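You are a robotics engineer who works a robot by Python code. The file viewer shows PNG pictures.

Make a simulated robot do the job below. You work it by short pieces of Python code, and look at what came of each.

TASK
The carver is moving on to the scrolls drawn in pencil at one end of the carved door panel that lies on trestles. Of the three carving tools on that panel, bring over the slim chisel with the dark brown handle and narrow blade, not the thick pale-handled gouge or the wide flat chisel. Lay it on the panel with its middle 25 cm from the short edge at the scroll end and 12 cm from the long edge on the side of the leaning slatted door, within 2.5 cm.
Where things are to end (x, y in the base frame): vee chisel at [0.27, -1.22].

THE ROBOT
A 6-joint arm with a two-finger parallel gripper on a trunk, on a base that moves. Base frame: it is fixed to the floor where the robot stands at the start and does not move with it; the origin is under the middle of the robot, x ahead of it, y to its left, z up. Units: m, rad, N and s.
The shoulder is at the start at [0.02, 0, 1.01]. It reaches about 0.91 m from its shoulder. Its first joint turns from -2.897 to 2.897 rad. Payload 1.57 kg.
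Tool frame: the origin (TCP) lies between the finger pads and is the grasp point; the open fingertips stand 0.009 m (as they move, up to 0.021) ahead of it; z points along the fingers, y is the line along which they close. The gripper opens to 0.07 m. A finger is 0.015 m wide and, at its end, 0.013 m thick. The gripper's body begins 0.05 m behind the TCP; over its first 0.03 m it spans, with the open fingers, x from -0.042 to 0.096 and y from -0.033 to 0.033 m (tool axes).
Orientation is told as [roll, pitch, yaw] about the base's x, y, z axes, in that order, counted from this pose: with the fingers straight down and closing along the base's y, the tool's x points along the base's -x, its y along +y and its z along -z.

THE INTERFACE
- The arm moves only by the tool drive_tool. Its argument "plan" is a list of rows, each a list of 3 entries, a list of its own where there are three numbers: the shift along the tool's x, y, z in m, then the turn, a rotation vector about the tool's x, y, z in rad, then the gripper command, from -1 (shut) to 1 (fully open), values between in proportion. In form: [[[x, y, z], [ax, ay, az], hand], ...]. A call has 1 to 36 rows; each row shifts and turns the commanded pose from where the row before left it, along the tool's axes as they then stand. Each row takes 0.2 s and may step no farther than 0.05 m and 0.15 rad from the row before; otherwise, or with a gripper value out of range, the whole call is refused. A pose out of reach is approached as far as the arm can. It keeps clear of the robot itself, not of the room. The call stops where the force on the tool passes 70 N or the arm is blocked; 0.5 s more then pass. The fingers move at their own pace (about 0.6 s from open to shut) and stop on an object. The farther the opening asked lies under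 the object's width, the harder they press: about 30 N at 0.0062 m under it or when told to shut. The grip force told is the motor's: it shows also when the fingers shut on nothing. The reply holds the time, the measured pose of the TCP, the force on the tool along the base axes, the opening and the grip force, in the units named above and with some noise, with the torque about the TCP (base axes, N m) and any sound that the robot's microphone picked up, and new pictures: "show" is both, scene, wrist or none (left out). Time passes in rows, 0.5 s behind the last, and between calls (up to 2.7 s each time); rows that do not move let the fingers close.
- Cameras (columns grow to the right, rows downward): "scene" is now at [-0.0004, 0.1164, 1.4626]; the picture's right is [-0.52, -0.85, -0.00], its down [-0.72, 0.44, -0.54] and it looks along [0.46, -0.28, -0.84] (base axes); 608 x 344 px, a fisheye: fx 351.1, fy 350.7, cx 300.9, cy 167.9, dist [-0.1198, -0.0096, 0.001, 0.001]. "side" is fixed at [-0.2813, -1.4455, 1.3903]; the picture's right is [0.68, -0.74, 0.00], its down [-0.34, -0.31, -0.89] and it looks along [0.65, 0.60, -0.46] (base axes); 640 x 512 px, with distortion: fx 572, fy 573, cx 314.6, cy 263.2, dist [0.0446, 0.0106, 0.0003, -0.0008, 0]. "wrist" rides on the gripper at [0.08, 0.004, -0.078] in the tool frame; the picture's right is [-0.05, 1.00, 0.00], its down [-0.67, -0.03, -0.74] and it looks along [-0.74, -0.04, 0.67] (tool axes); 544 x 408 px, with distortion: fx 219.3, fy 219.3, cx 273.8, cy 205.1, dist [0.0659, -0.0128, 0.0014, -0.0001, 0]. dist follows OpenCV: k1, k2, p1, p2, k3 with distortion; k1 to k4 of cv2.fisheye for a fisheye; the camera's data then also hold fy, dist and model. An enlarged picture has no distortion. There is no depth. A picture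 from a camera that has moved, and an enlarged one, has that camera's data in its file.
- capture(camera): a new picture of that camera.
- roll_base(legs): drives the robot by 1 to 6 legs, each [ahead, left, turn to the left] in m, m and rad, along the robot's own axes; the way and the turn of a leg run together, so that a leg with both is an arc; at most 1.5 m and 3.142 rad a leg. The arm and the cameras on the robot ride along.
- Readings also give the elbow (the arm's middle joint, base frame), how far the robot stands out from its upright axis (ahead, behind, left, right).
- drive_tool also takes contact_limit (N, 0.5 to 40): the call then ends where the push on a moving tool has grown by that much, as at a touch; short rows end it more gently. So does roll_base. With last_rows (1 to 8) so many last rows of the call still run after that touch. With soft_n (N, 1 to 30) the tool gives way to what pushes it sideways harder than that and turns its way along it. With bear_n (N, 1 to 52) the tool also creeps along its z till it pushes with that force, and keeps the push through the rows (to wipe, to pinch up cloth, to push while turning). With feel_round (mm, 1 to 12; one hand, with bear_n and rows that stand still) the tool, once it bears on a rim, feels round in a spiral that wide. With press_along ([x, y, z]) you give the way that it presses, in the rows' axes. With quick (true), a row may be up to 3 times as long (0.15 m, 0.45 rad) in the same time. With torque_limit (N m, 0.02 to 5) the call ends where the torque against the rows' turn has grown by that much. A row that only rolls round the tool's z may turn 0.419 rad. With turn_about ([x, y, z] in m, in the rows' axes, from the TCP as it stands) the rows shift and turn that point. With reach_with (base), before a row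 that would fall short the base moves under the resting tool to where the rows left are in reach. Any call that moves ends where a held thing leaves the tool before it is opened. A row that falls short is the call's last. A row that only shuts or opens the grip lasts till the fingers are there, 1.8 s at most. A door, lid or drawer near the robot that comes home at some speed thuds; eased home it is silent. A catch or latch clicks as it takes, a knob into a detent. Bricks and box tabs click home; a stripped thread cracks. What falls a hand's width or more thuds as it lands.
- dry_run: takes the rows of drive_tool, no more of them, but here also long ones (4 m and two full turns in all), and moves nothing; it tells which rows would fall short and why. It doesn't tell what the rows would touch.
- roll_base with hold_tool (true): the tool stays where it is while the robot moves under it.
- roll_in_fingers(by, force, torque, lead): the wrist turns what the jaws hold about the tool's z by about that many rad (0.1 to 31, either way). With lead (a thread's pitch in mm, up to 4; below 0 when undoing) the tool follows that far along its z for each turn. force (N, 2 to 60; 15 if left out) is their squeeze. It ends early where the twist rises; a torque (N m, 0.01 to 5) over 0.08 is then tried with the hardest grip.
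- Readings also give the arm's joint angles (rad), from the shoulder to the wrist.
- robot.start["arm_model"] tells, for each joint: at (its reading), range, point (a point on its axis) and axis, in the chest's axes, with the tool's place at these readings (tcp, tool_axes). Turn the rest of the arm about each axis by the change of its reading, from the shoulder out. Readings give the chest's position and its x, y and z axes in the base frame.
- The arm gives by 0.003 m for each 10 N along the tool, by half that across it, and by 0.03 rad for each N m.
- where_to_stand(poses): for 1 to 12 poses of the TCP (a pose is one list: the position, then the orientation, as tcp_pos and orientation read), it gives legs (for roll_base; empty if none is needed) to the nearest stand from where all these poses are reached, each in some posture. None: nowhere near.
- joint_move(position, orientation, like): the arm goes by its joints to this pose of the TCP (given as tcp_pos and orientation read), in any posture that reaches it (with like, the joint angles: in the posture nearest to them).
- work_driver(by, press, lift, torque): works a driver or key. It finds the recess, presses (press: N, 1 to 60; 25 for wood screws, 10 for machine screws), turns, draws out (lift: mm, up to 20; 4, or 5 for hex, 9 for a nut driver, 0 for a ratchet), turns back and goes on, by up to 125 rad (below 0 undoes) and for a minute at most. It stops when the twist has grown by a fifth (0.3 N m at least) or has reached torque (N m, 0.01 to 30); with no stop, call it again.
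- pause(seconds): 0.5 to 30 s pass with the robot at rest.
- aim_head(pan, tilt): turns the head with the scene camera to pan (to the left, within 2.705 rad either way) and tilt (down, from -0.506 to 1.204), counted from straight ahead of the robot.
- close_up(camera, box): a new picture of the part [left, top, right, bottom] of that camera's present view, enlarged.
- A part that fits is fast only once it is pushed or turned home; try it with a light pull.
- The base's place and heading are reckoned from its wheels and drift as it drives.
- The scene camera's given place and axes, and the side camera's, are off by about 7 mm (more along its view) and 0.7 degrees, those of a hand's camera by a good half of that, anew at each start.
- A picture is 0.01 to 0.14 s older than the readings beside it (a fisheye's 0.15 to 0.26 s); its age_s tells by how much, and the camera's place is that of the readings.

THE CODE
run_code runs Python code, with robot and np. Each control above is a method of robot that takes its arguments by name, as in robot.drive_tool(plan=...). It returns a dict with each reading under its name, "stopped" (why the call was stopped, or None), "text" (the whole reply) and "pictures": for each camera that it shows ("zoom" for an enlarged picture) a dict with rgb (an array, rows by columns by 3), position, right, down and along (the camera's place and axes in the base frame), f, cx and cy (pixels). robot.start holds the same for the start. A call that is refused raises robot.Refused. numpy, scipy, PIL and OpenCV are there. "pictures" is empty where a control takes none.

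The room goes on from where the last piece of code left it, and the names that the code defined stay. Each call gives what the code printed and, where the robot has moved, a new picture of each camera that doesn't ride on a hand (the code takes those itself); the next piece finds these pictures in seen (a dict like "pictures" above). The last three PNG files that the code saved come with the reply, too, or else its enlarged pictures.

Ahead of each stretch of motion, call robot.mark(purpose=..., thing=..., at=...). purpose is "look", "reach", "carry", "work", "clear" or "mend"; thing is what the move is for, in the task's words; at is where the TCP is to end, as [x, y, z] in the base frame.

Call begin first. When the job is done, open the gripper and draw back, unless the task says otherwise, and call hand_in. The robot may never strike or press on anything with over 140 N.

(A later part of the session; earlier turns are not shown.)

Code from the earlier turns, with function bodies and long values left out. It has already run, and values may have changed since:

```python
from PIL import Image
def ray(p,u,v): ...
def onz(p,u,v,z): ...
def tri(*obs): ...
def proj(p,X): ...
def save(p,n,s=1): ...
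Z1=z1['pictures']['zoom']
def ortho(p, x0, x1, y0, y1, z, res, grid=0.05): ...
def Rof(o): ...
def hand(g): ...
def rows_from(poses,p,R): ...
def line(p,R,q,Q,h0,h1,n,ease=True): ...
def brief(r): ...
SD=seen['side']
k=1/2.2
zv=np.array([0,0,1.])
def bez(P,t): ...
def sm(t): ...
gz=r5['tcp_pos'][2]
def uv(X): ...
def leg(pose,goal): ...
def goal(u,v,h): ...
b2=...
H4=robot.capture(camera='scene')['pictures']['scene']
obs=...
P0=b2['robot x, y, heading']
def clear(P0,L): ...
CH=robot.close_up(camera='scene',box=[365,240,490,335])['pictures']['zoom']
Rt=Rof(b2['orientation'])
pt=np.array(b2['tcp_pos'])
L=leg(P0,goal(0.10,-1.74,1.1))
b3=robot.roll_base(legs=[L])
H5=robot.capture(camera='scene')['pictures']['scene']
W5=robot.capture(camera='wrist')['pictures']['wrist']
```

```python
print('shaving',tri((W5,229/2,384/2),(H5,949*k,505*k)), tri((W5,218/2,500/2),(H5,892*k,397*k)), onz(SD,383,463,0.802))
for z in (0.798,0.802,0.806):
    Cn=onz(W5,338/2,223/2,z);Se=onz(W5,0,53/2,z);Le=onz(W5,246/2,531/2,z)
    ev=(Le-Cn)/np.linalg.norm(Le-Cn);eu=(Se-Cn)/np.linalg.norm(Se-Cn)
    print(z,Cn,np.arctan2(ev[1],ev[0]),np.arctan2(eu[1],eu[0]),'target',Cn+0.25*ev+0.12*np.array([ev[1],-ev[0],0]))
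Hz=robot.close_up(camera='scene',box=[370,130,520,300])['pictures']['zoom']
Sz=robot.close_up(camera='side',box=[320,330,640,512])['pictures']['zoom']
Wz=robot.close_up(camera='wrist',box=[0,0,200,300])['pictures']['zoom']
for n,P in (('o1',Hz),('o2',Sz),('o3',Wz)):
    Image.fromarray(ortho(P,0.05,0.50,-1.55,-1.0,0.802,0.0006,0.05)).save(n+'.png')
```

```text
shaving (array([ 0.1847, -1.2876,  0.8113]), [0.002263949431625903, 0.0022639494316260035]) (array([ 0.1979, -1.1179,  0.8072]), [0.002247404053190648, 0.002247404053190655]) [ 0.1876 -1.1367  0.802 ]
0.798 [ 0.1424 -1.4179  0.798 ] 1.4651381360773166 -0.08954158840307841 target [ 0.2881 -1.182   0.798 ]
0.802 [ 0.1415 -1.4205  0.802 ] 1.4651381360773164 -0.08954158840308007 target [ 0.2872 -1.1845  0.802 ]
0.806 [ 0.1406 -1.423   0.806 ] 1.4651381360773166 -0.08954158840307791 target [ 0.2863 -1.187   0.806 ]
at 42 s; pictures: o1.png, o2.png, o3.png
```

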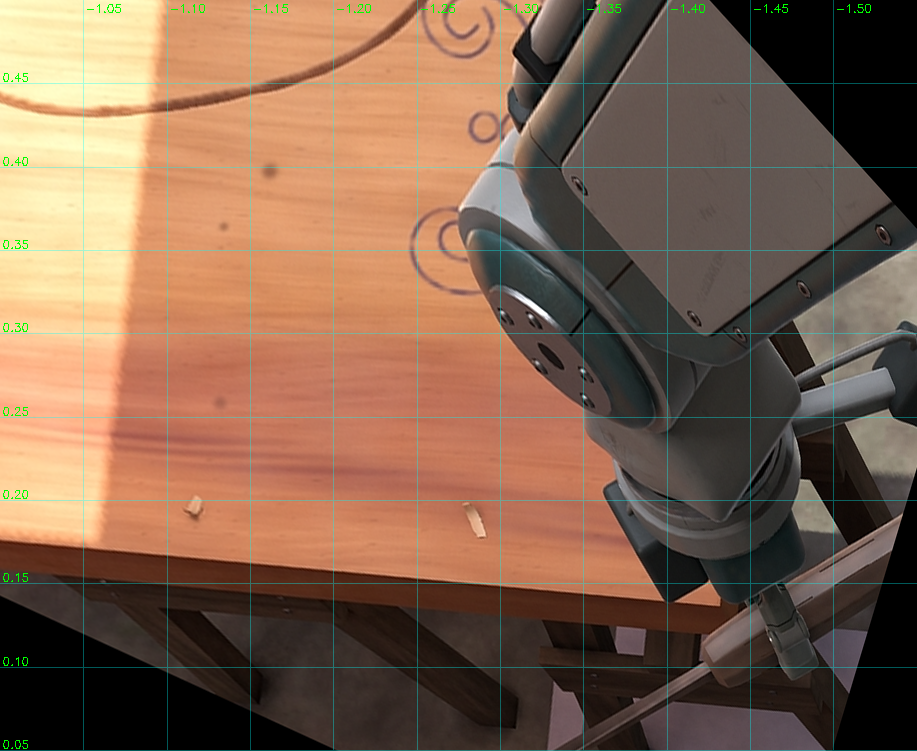

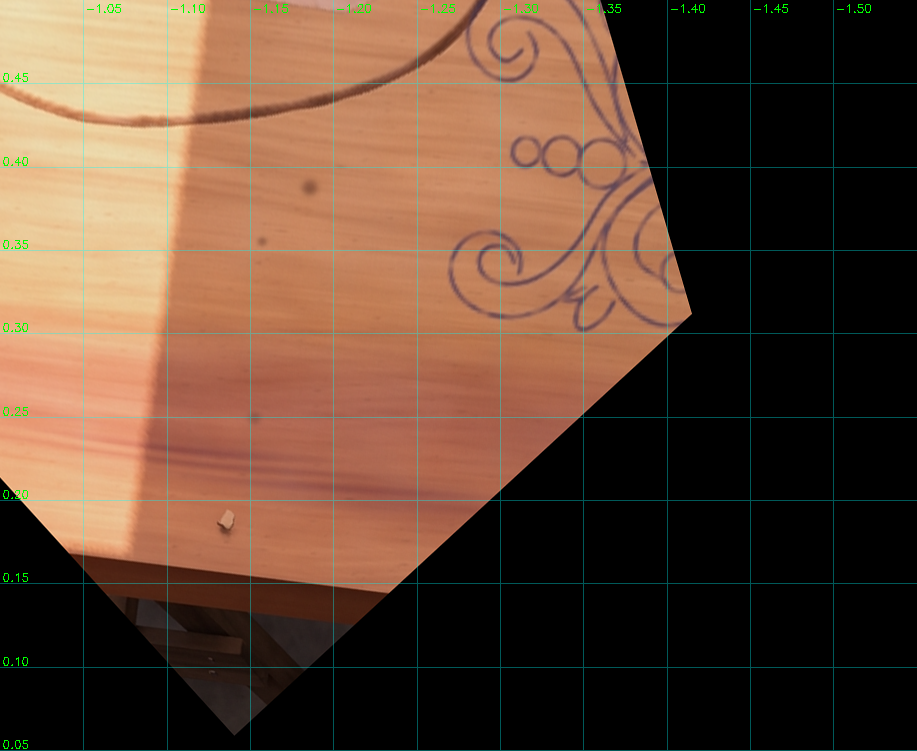

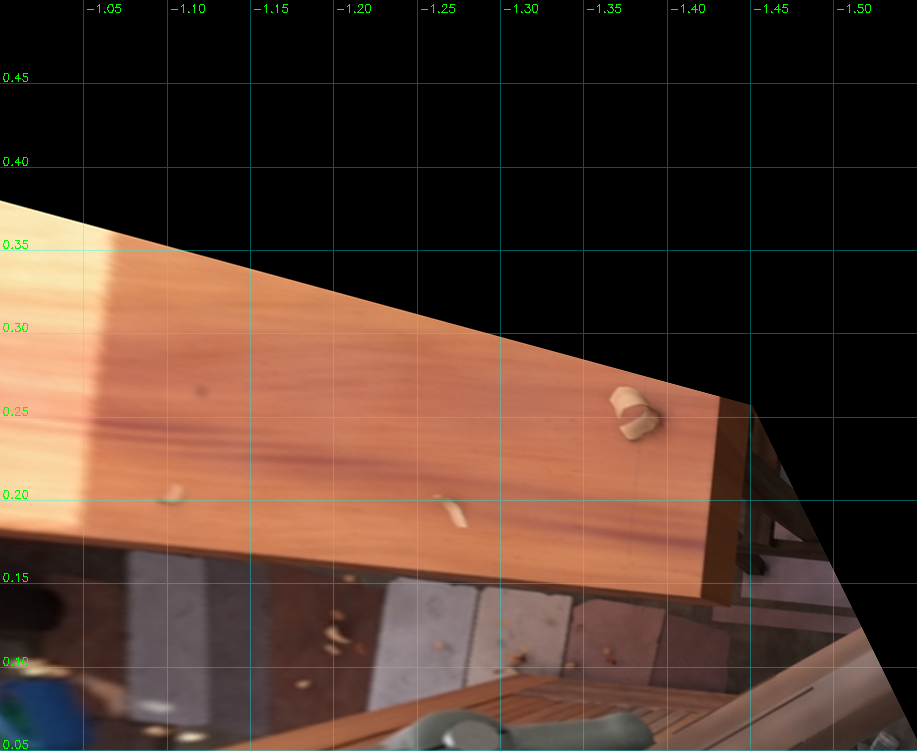

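```python
yaw3=1.465;av3=np.array([np.cos(yaw3),np.sin(yaw3),0])
T=np.array([0.287,-1.186,gz])-0.032*av3
p=np.array(b3['tcp_pos']);y0=b3['orientation'][2];R=Rof([0,0,y0])
q=T+zv*0.02;n=14
poses=[(bez([p,p+(q-p)*[.5,.5,0],q+zv*0.07,q],sm(i/n)),Rof([0,0,y0+(yaw3-y0)*sm(i/(n-2))]),-1) for i in range(1,n+1)]
rows=rows_from(poses,p,R);d=robot.dry_run(plan=rows)['text'];print(d,max(np.linalg.norm(r[0]) for r in rows))
assert 'every row' in d
robot.mark(purpose='carry',thing='slim chisel with the dark brown handle',at=list(map(float,T)))
r7=robot.drive_tool(plan=rows);brief(r7);print(q)
Sz=robot.close_up(camera='side',box=[320,280,640,512])['pictures']['zoom'];save(Sz,'s.png',1.6)
W6=robot.capture(camera='wrist')['pictures']['wrist'];save(W6,'w.png',2)
Image.fromarray(ortho(Sz,0.05,0.50,-1.55,-1.0,r7['tcp_pos'][2]-0.011,0.0006,0.05)).save('o2.png')
```

```text
every row is in reach 0.04743641916872992
{'stopped': None, 'clock': 45.9, 'tcp_pos': [0.2817, -1.2193, 0.8469], 'orientation': [-0.002, 0.005, 1.463], 'contact_force': [-0.8, 0.6, -0.1], 'torque': [0.01, 0.0, -0.01], 'finger_gap': 0.0261, 'grasp_force': 30.1, 'joint angles': [0.058, 0.913, 0.0, 1.23, -0.005, 1.002, -0.538], 'elbow': [0.0889, -1.4741, 1.2009], 'robot x, y, heading': [-0.1114, -1.7407, 0.982], 'stands out': [0.698, 0.363, 0.317, 0.331]}
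[ 0.2836 -1.2178  0.8472]
at 46 s; pictures: scene, side, s.png, w.png, o2.png
```

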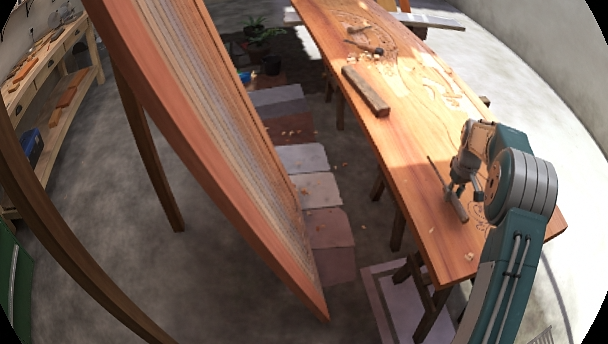

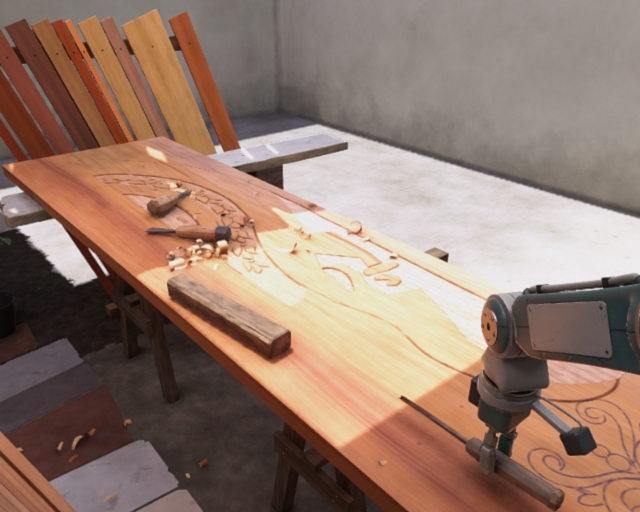

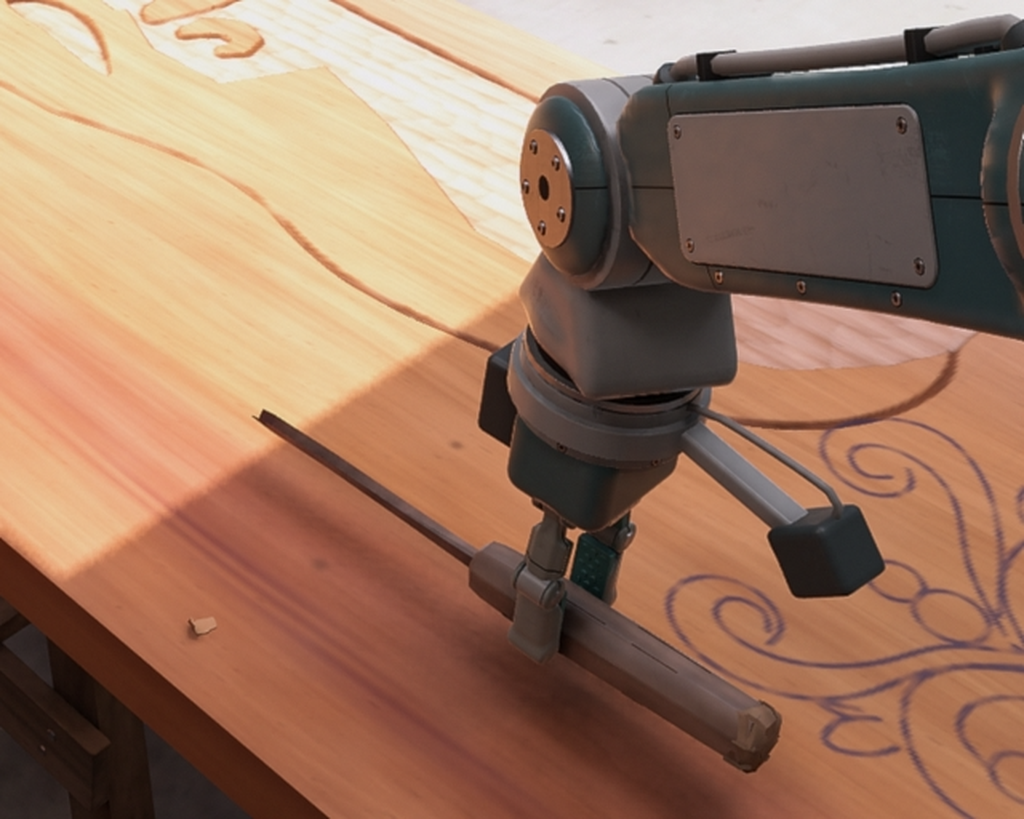

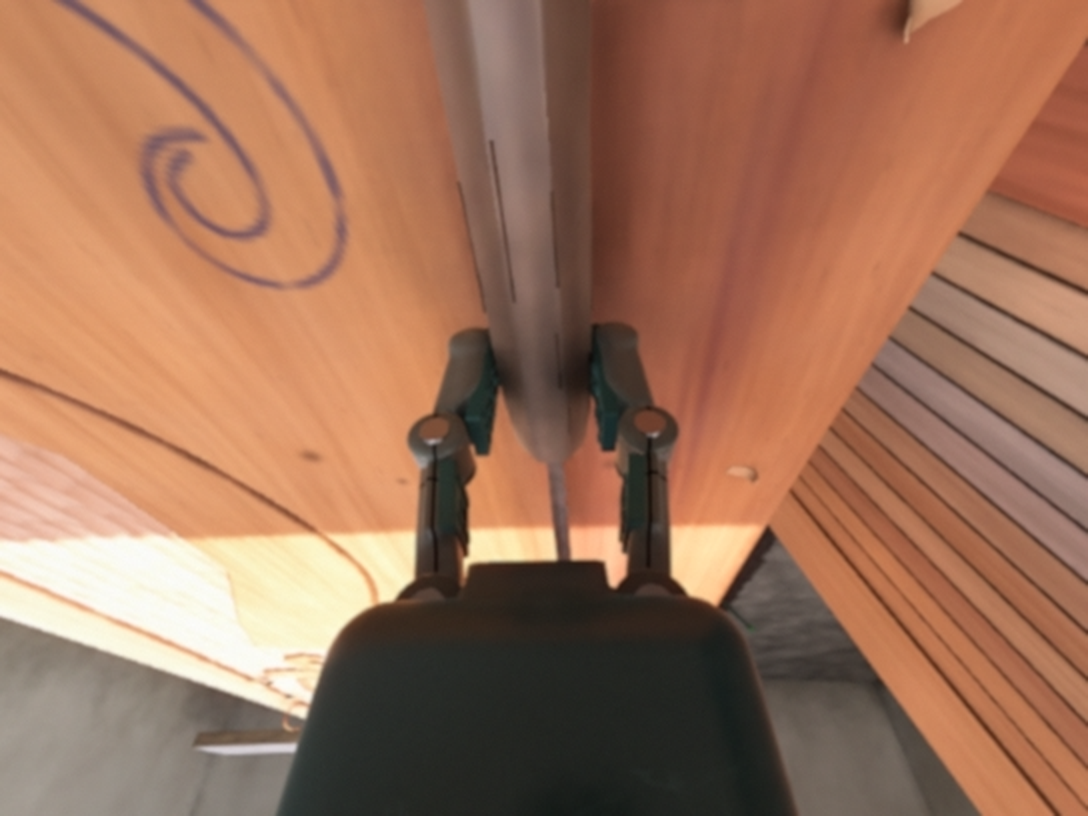

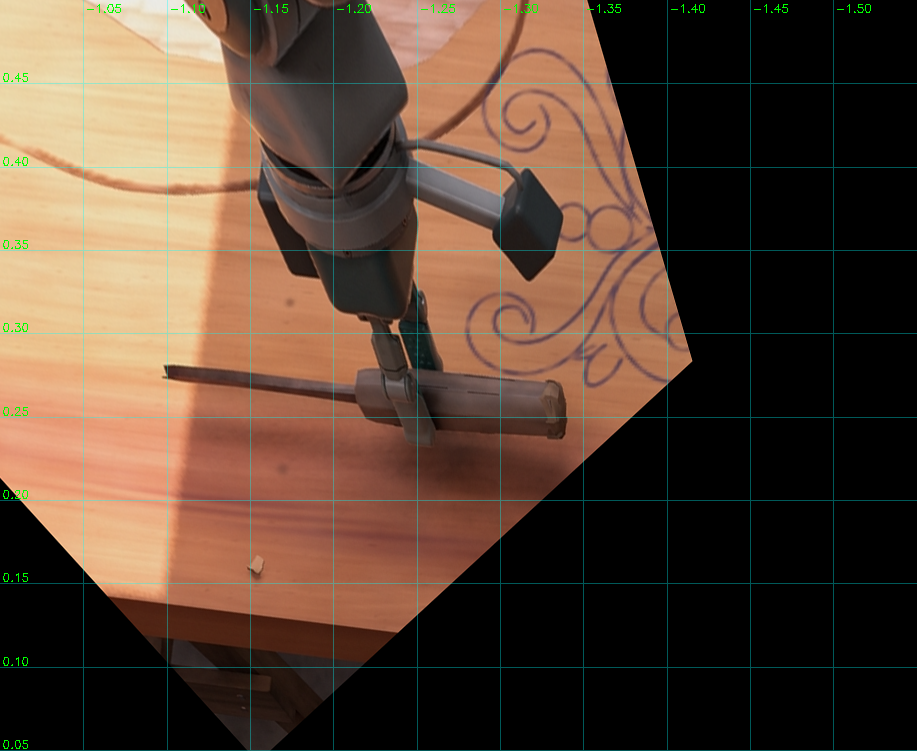

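```python
p=np.array(r7['tcp_pos']);R=Rof([0,0,yaw3])
q=p+np.array([0.004,0.001,0]);q[2]=gz-0.004
robot.mark(purpose='carry',thing='slim chisel with the dark brown handle',at=[float(q[0]),float(q[1]),gz])
poses=[(p+(q-p)*np.array([a,a,b]),R,-1) for a,b in [(.35,.2),(.7,.4),(1,.58),(1,.72),(1,.82),(1,.89),(1,.95),(1,1)]]
r8=robot.drive_tool(plan=rows_from(poses,p,R),contact_limit=4);brief(r8)
Sz=robot.close_up(camera='side',box=[390,370,590,512])['pictures']['zoom'];save(Sz,'s.png',1.6)
```

```text
{'stopped': "stopped in row 8: the force on the tool changed by as much as was asked; the commanded pose now lies on the row's line, as far along as the tool got", 'clock': 48.0, 'tcp_pos': [0.2856, -1.2182, 0.8281], 'orientation': [-0.002, 0.005, 1.463], 'contact_force': [-0.5, -0.4, -0.8], 'torque': [-0.01, 0.01, 0.0], 'finger_gap': 0.0261, 'grasp_force': 30.0, 'joint angles': [0.061, 0.951, 0.0, 1.215, -0.005, 0.977, -0.543], 'elbow': [0.0926, -1.4725, 1.189], 'robot x, y, heading': [-0.1114, -1.7408, 0.982], 'stands out': [0.702, 0.363, 0.317, 0.331]}
at 48 s; pictures: scene, side, s.png
```

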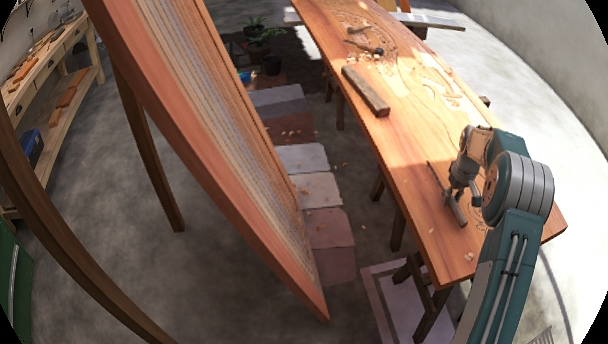

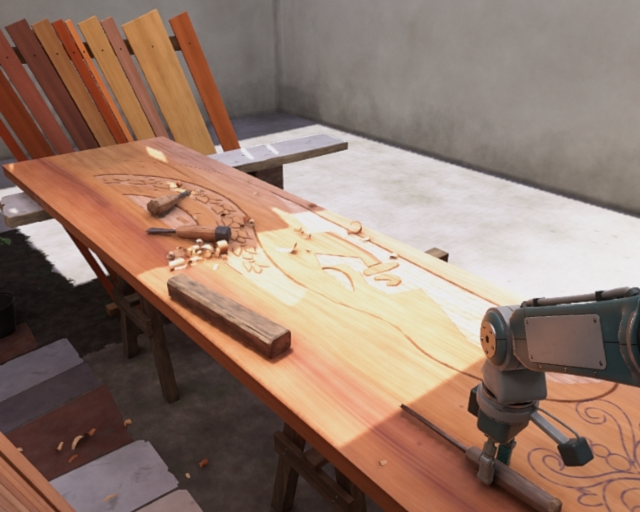

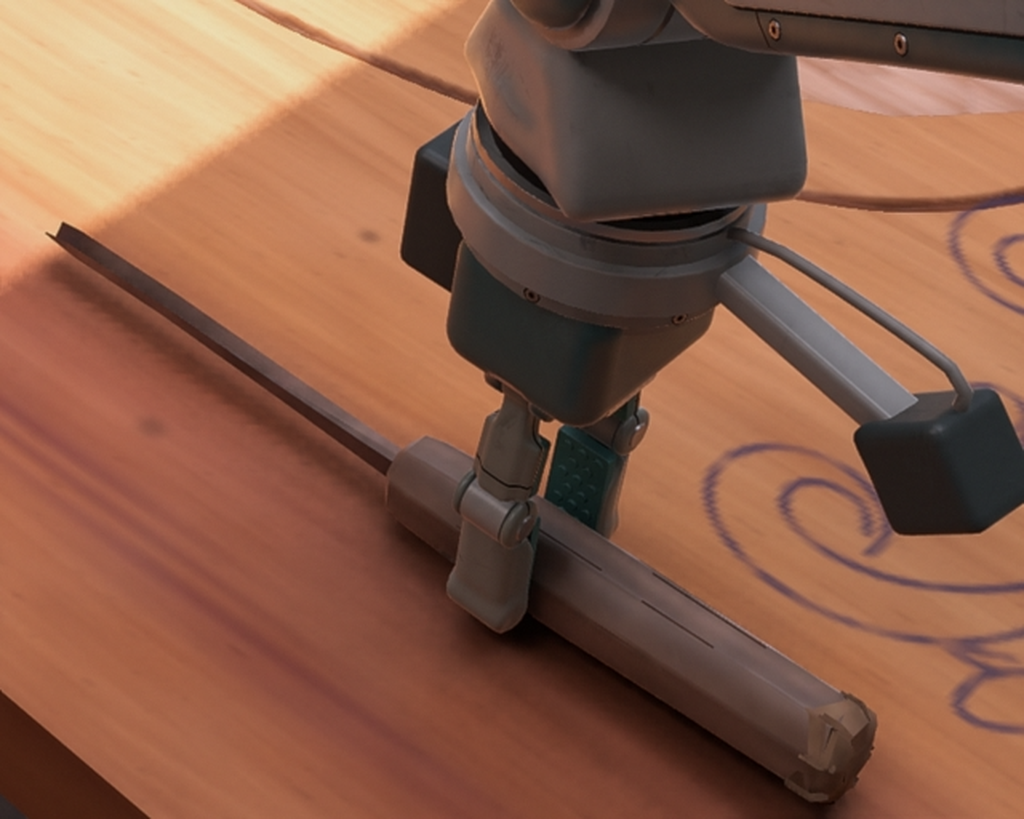

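```python
p=np.array(r8['tcp_pos']);R=Rof([0,0,yaw3])
q=p+np.array([-0.10,-0.14,0.15]);n=9
poses=[(p,R,hand(0.036)),(p,R,hand(0.05))]+[(bez([p,p+zv*0.13,q],sm(i/n)),R,min(1,hand(0.05+0.01*i))) for i in range(1,n+1)]
robot.mark(purpose='clear',thing='slim chisel with the dark brown handle',at=list(map(float,q)))
r9=robot.drive_tool(plan=rows_from(poses,p,R));print(r9['text'])
Sz=robot.close_up(camera='side',box=[320,330,640,512])['pictures']['zoom']
Hz=robot.close_up(camera='scene',box=[370,130,520,300])['pictures']['zoom']
save(Sz,'s.png',1.6);save(Hz,'h.png',1.6)
Z9=robot.close_up(camera='side',box=[110,160,270,288])['pictures']['zoom']
Image.fromarray(np.hstack([Z1['rgb'],Z9['rgb']])).save('cmp.png')
```

```text
clock: 51.3
tcp_pos: [0.1858, -1.3568, 0.9783]
orientation: [-0.002, 0.009, 1.462]
contact_force: [0.5, 0.5, 0.0]
torque: [-0.01, -0.02, 0.03]
finger_gap: 0.0699
grasp_force: 0.1
joint angles: [0.072, 0.316, 0.0, 1.857, -0.007, 0.974, -0.55]
elbow: [-0.0095, -1.6065, 1.3394]
joints allow a turn about the tool's z of: [3.491, -2.443]
robot x, y, heading: [-0.1114, -1.7408, 0.982]
stands out: [0.532, 0.363, 0.317, 0.331]
chest position: [-0.1122, -1.7378, 1.0091]
chest axes: [[0.5582, 0.8297, -0.0012], [-0.8297, 0.5582, -0.0006], [0.0002, 0.0013, 1.0]]
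head pan, tilt: [0.3, 0.798]
at 51 s; pictures: scene, side, s.png, h.png, cmp.png
```

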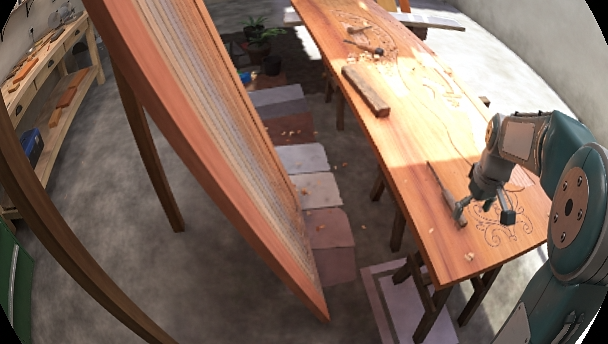

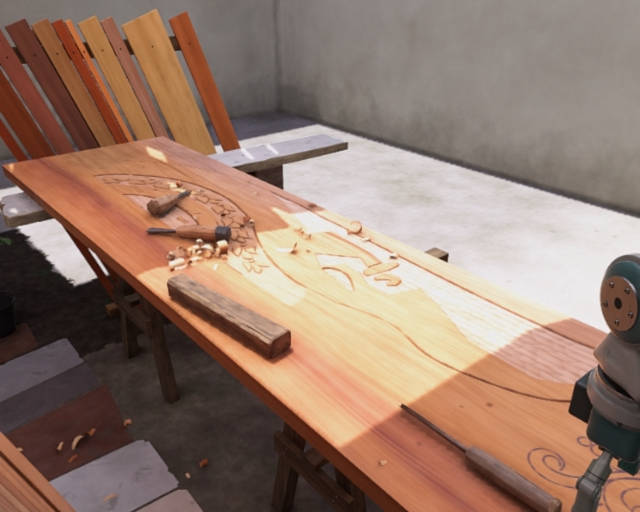

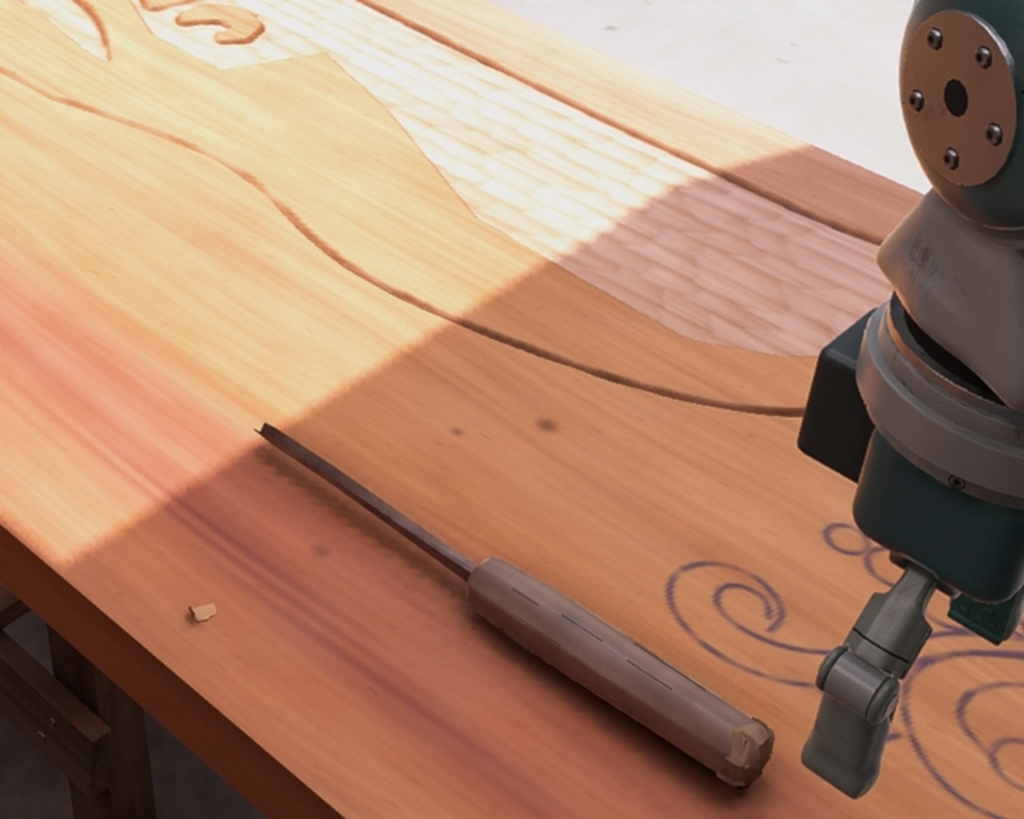

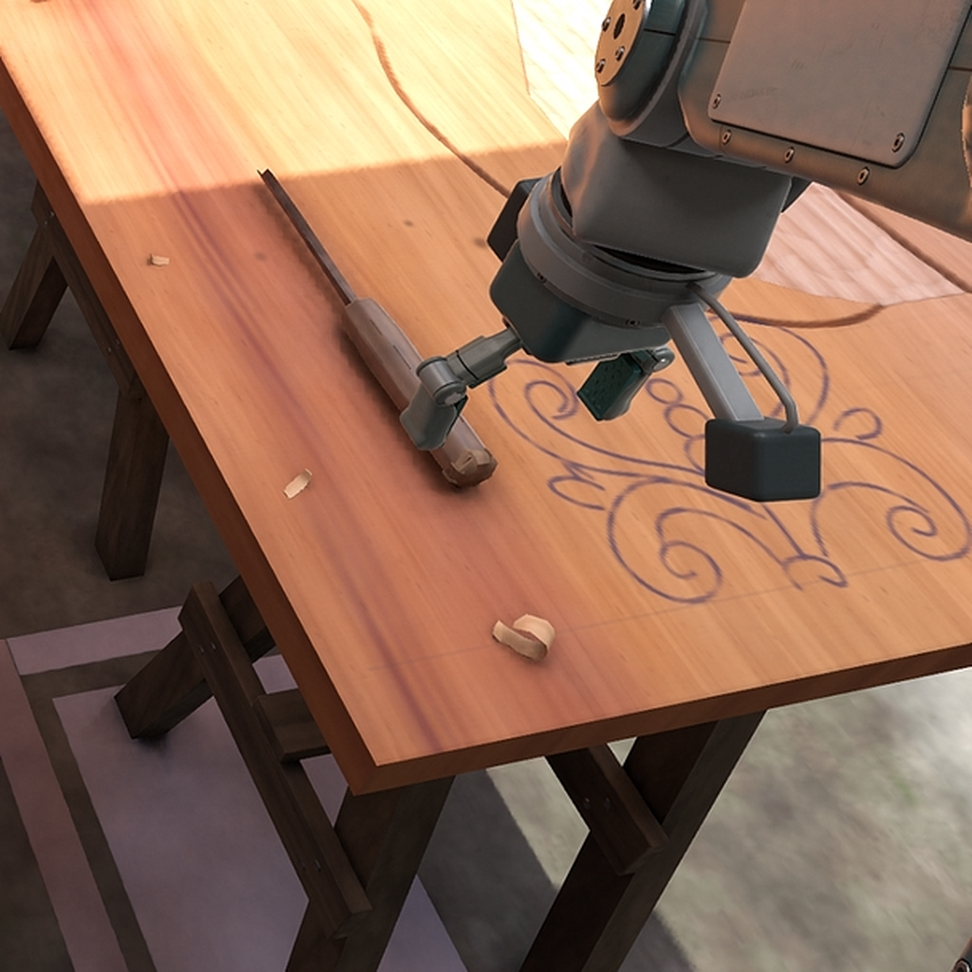

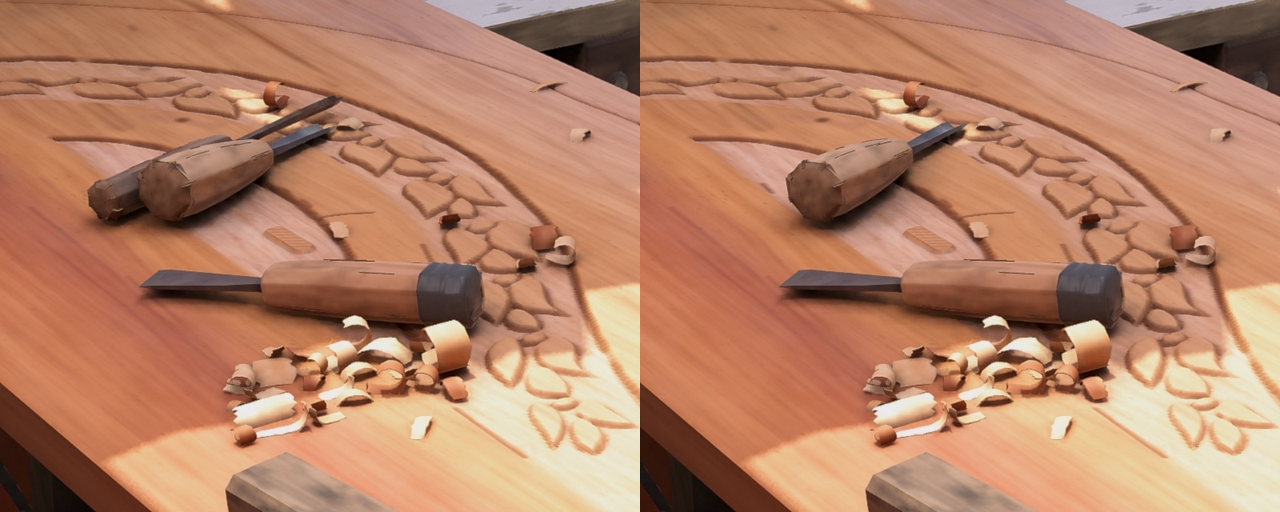

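```python
f=1/1.6
mid=(onz(Hz,262*f,171*f,0.818)+onz(Hz,477*f,476*f,0.816))/2
Cn=onz(Hz,377*f,766*f,0.802);Le=onz(Hz,81*f,207*f,0.802);Se=onz(Hz,970*f,646*f,0.802)
dist=lambda A,B,M: abs(np.cross(B-A,M-A)[2])/np.linalg.norm(B-A)
print('from short edge',dist(Cn,Se,mid),'from long edge',dist(Cn,Le,mid))
print('fixed camera',(onz(Sz,260*f,426*f,0.818)+onz(Sz,760*f,760*f,0.816))/2)
```

```text
from short edge 0.24814079018296642 from long edge 0.12123239201297807
fixed camera [ 0.2698 -1.2174  0.817 ]
at 51 s; pictures: none, as the robot has not moved
```

Request:
hand_in()

```text
Handed in.
```

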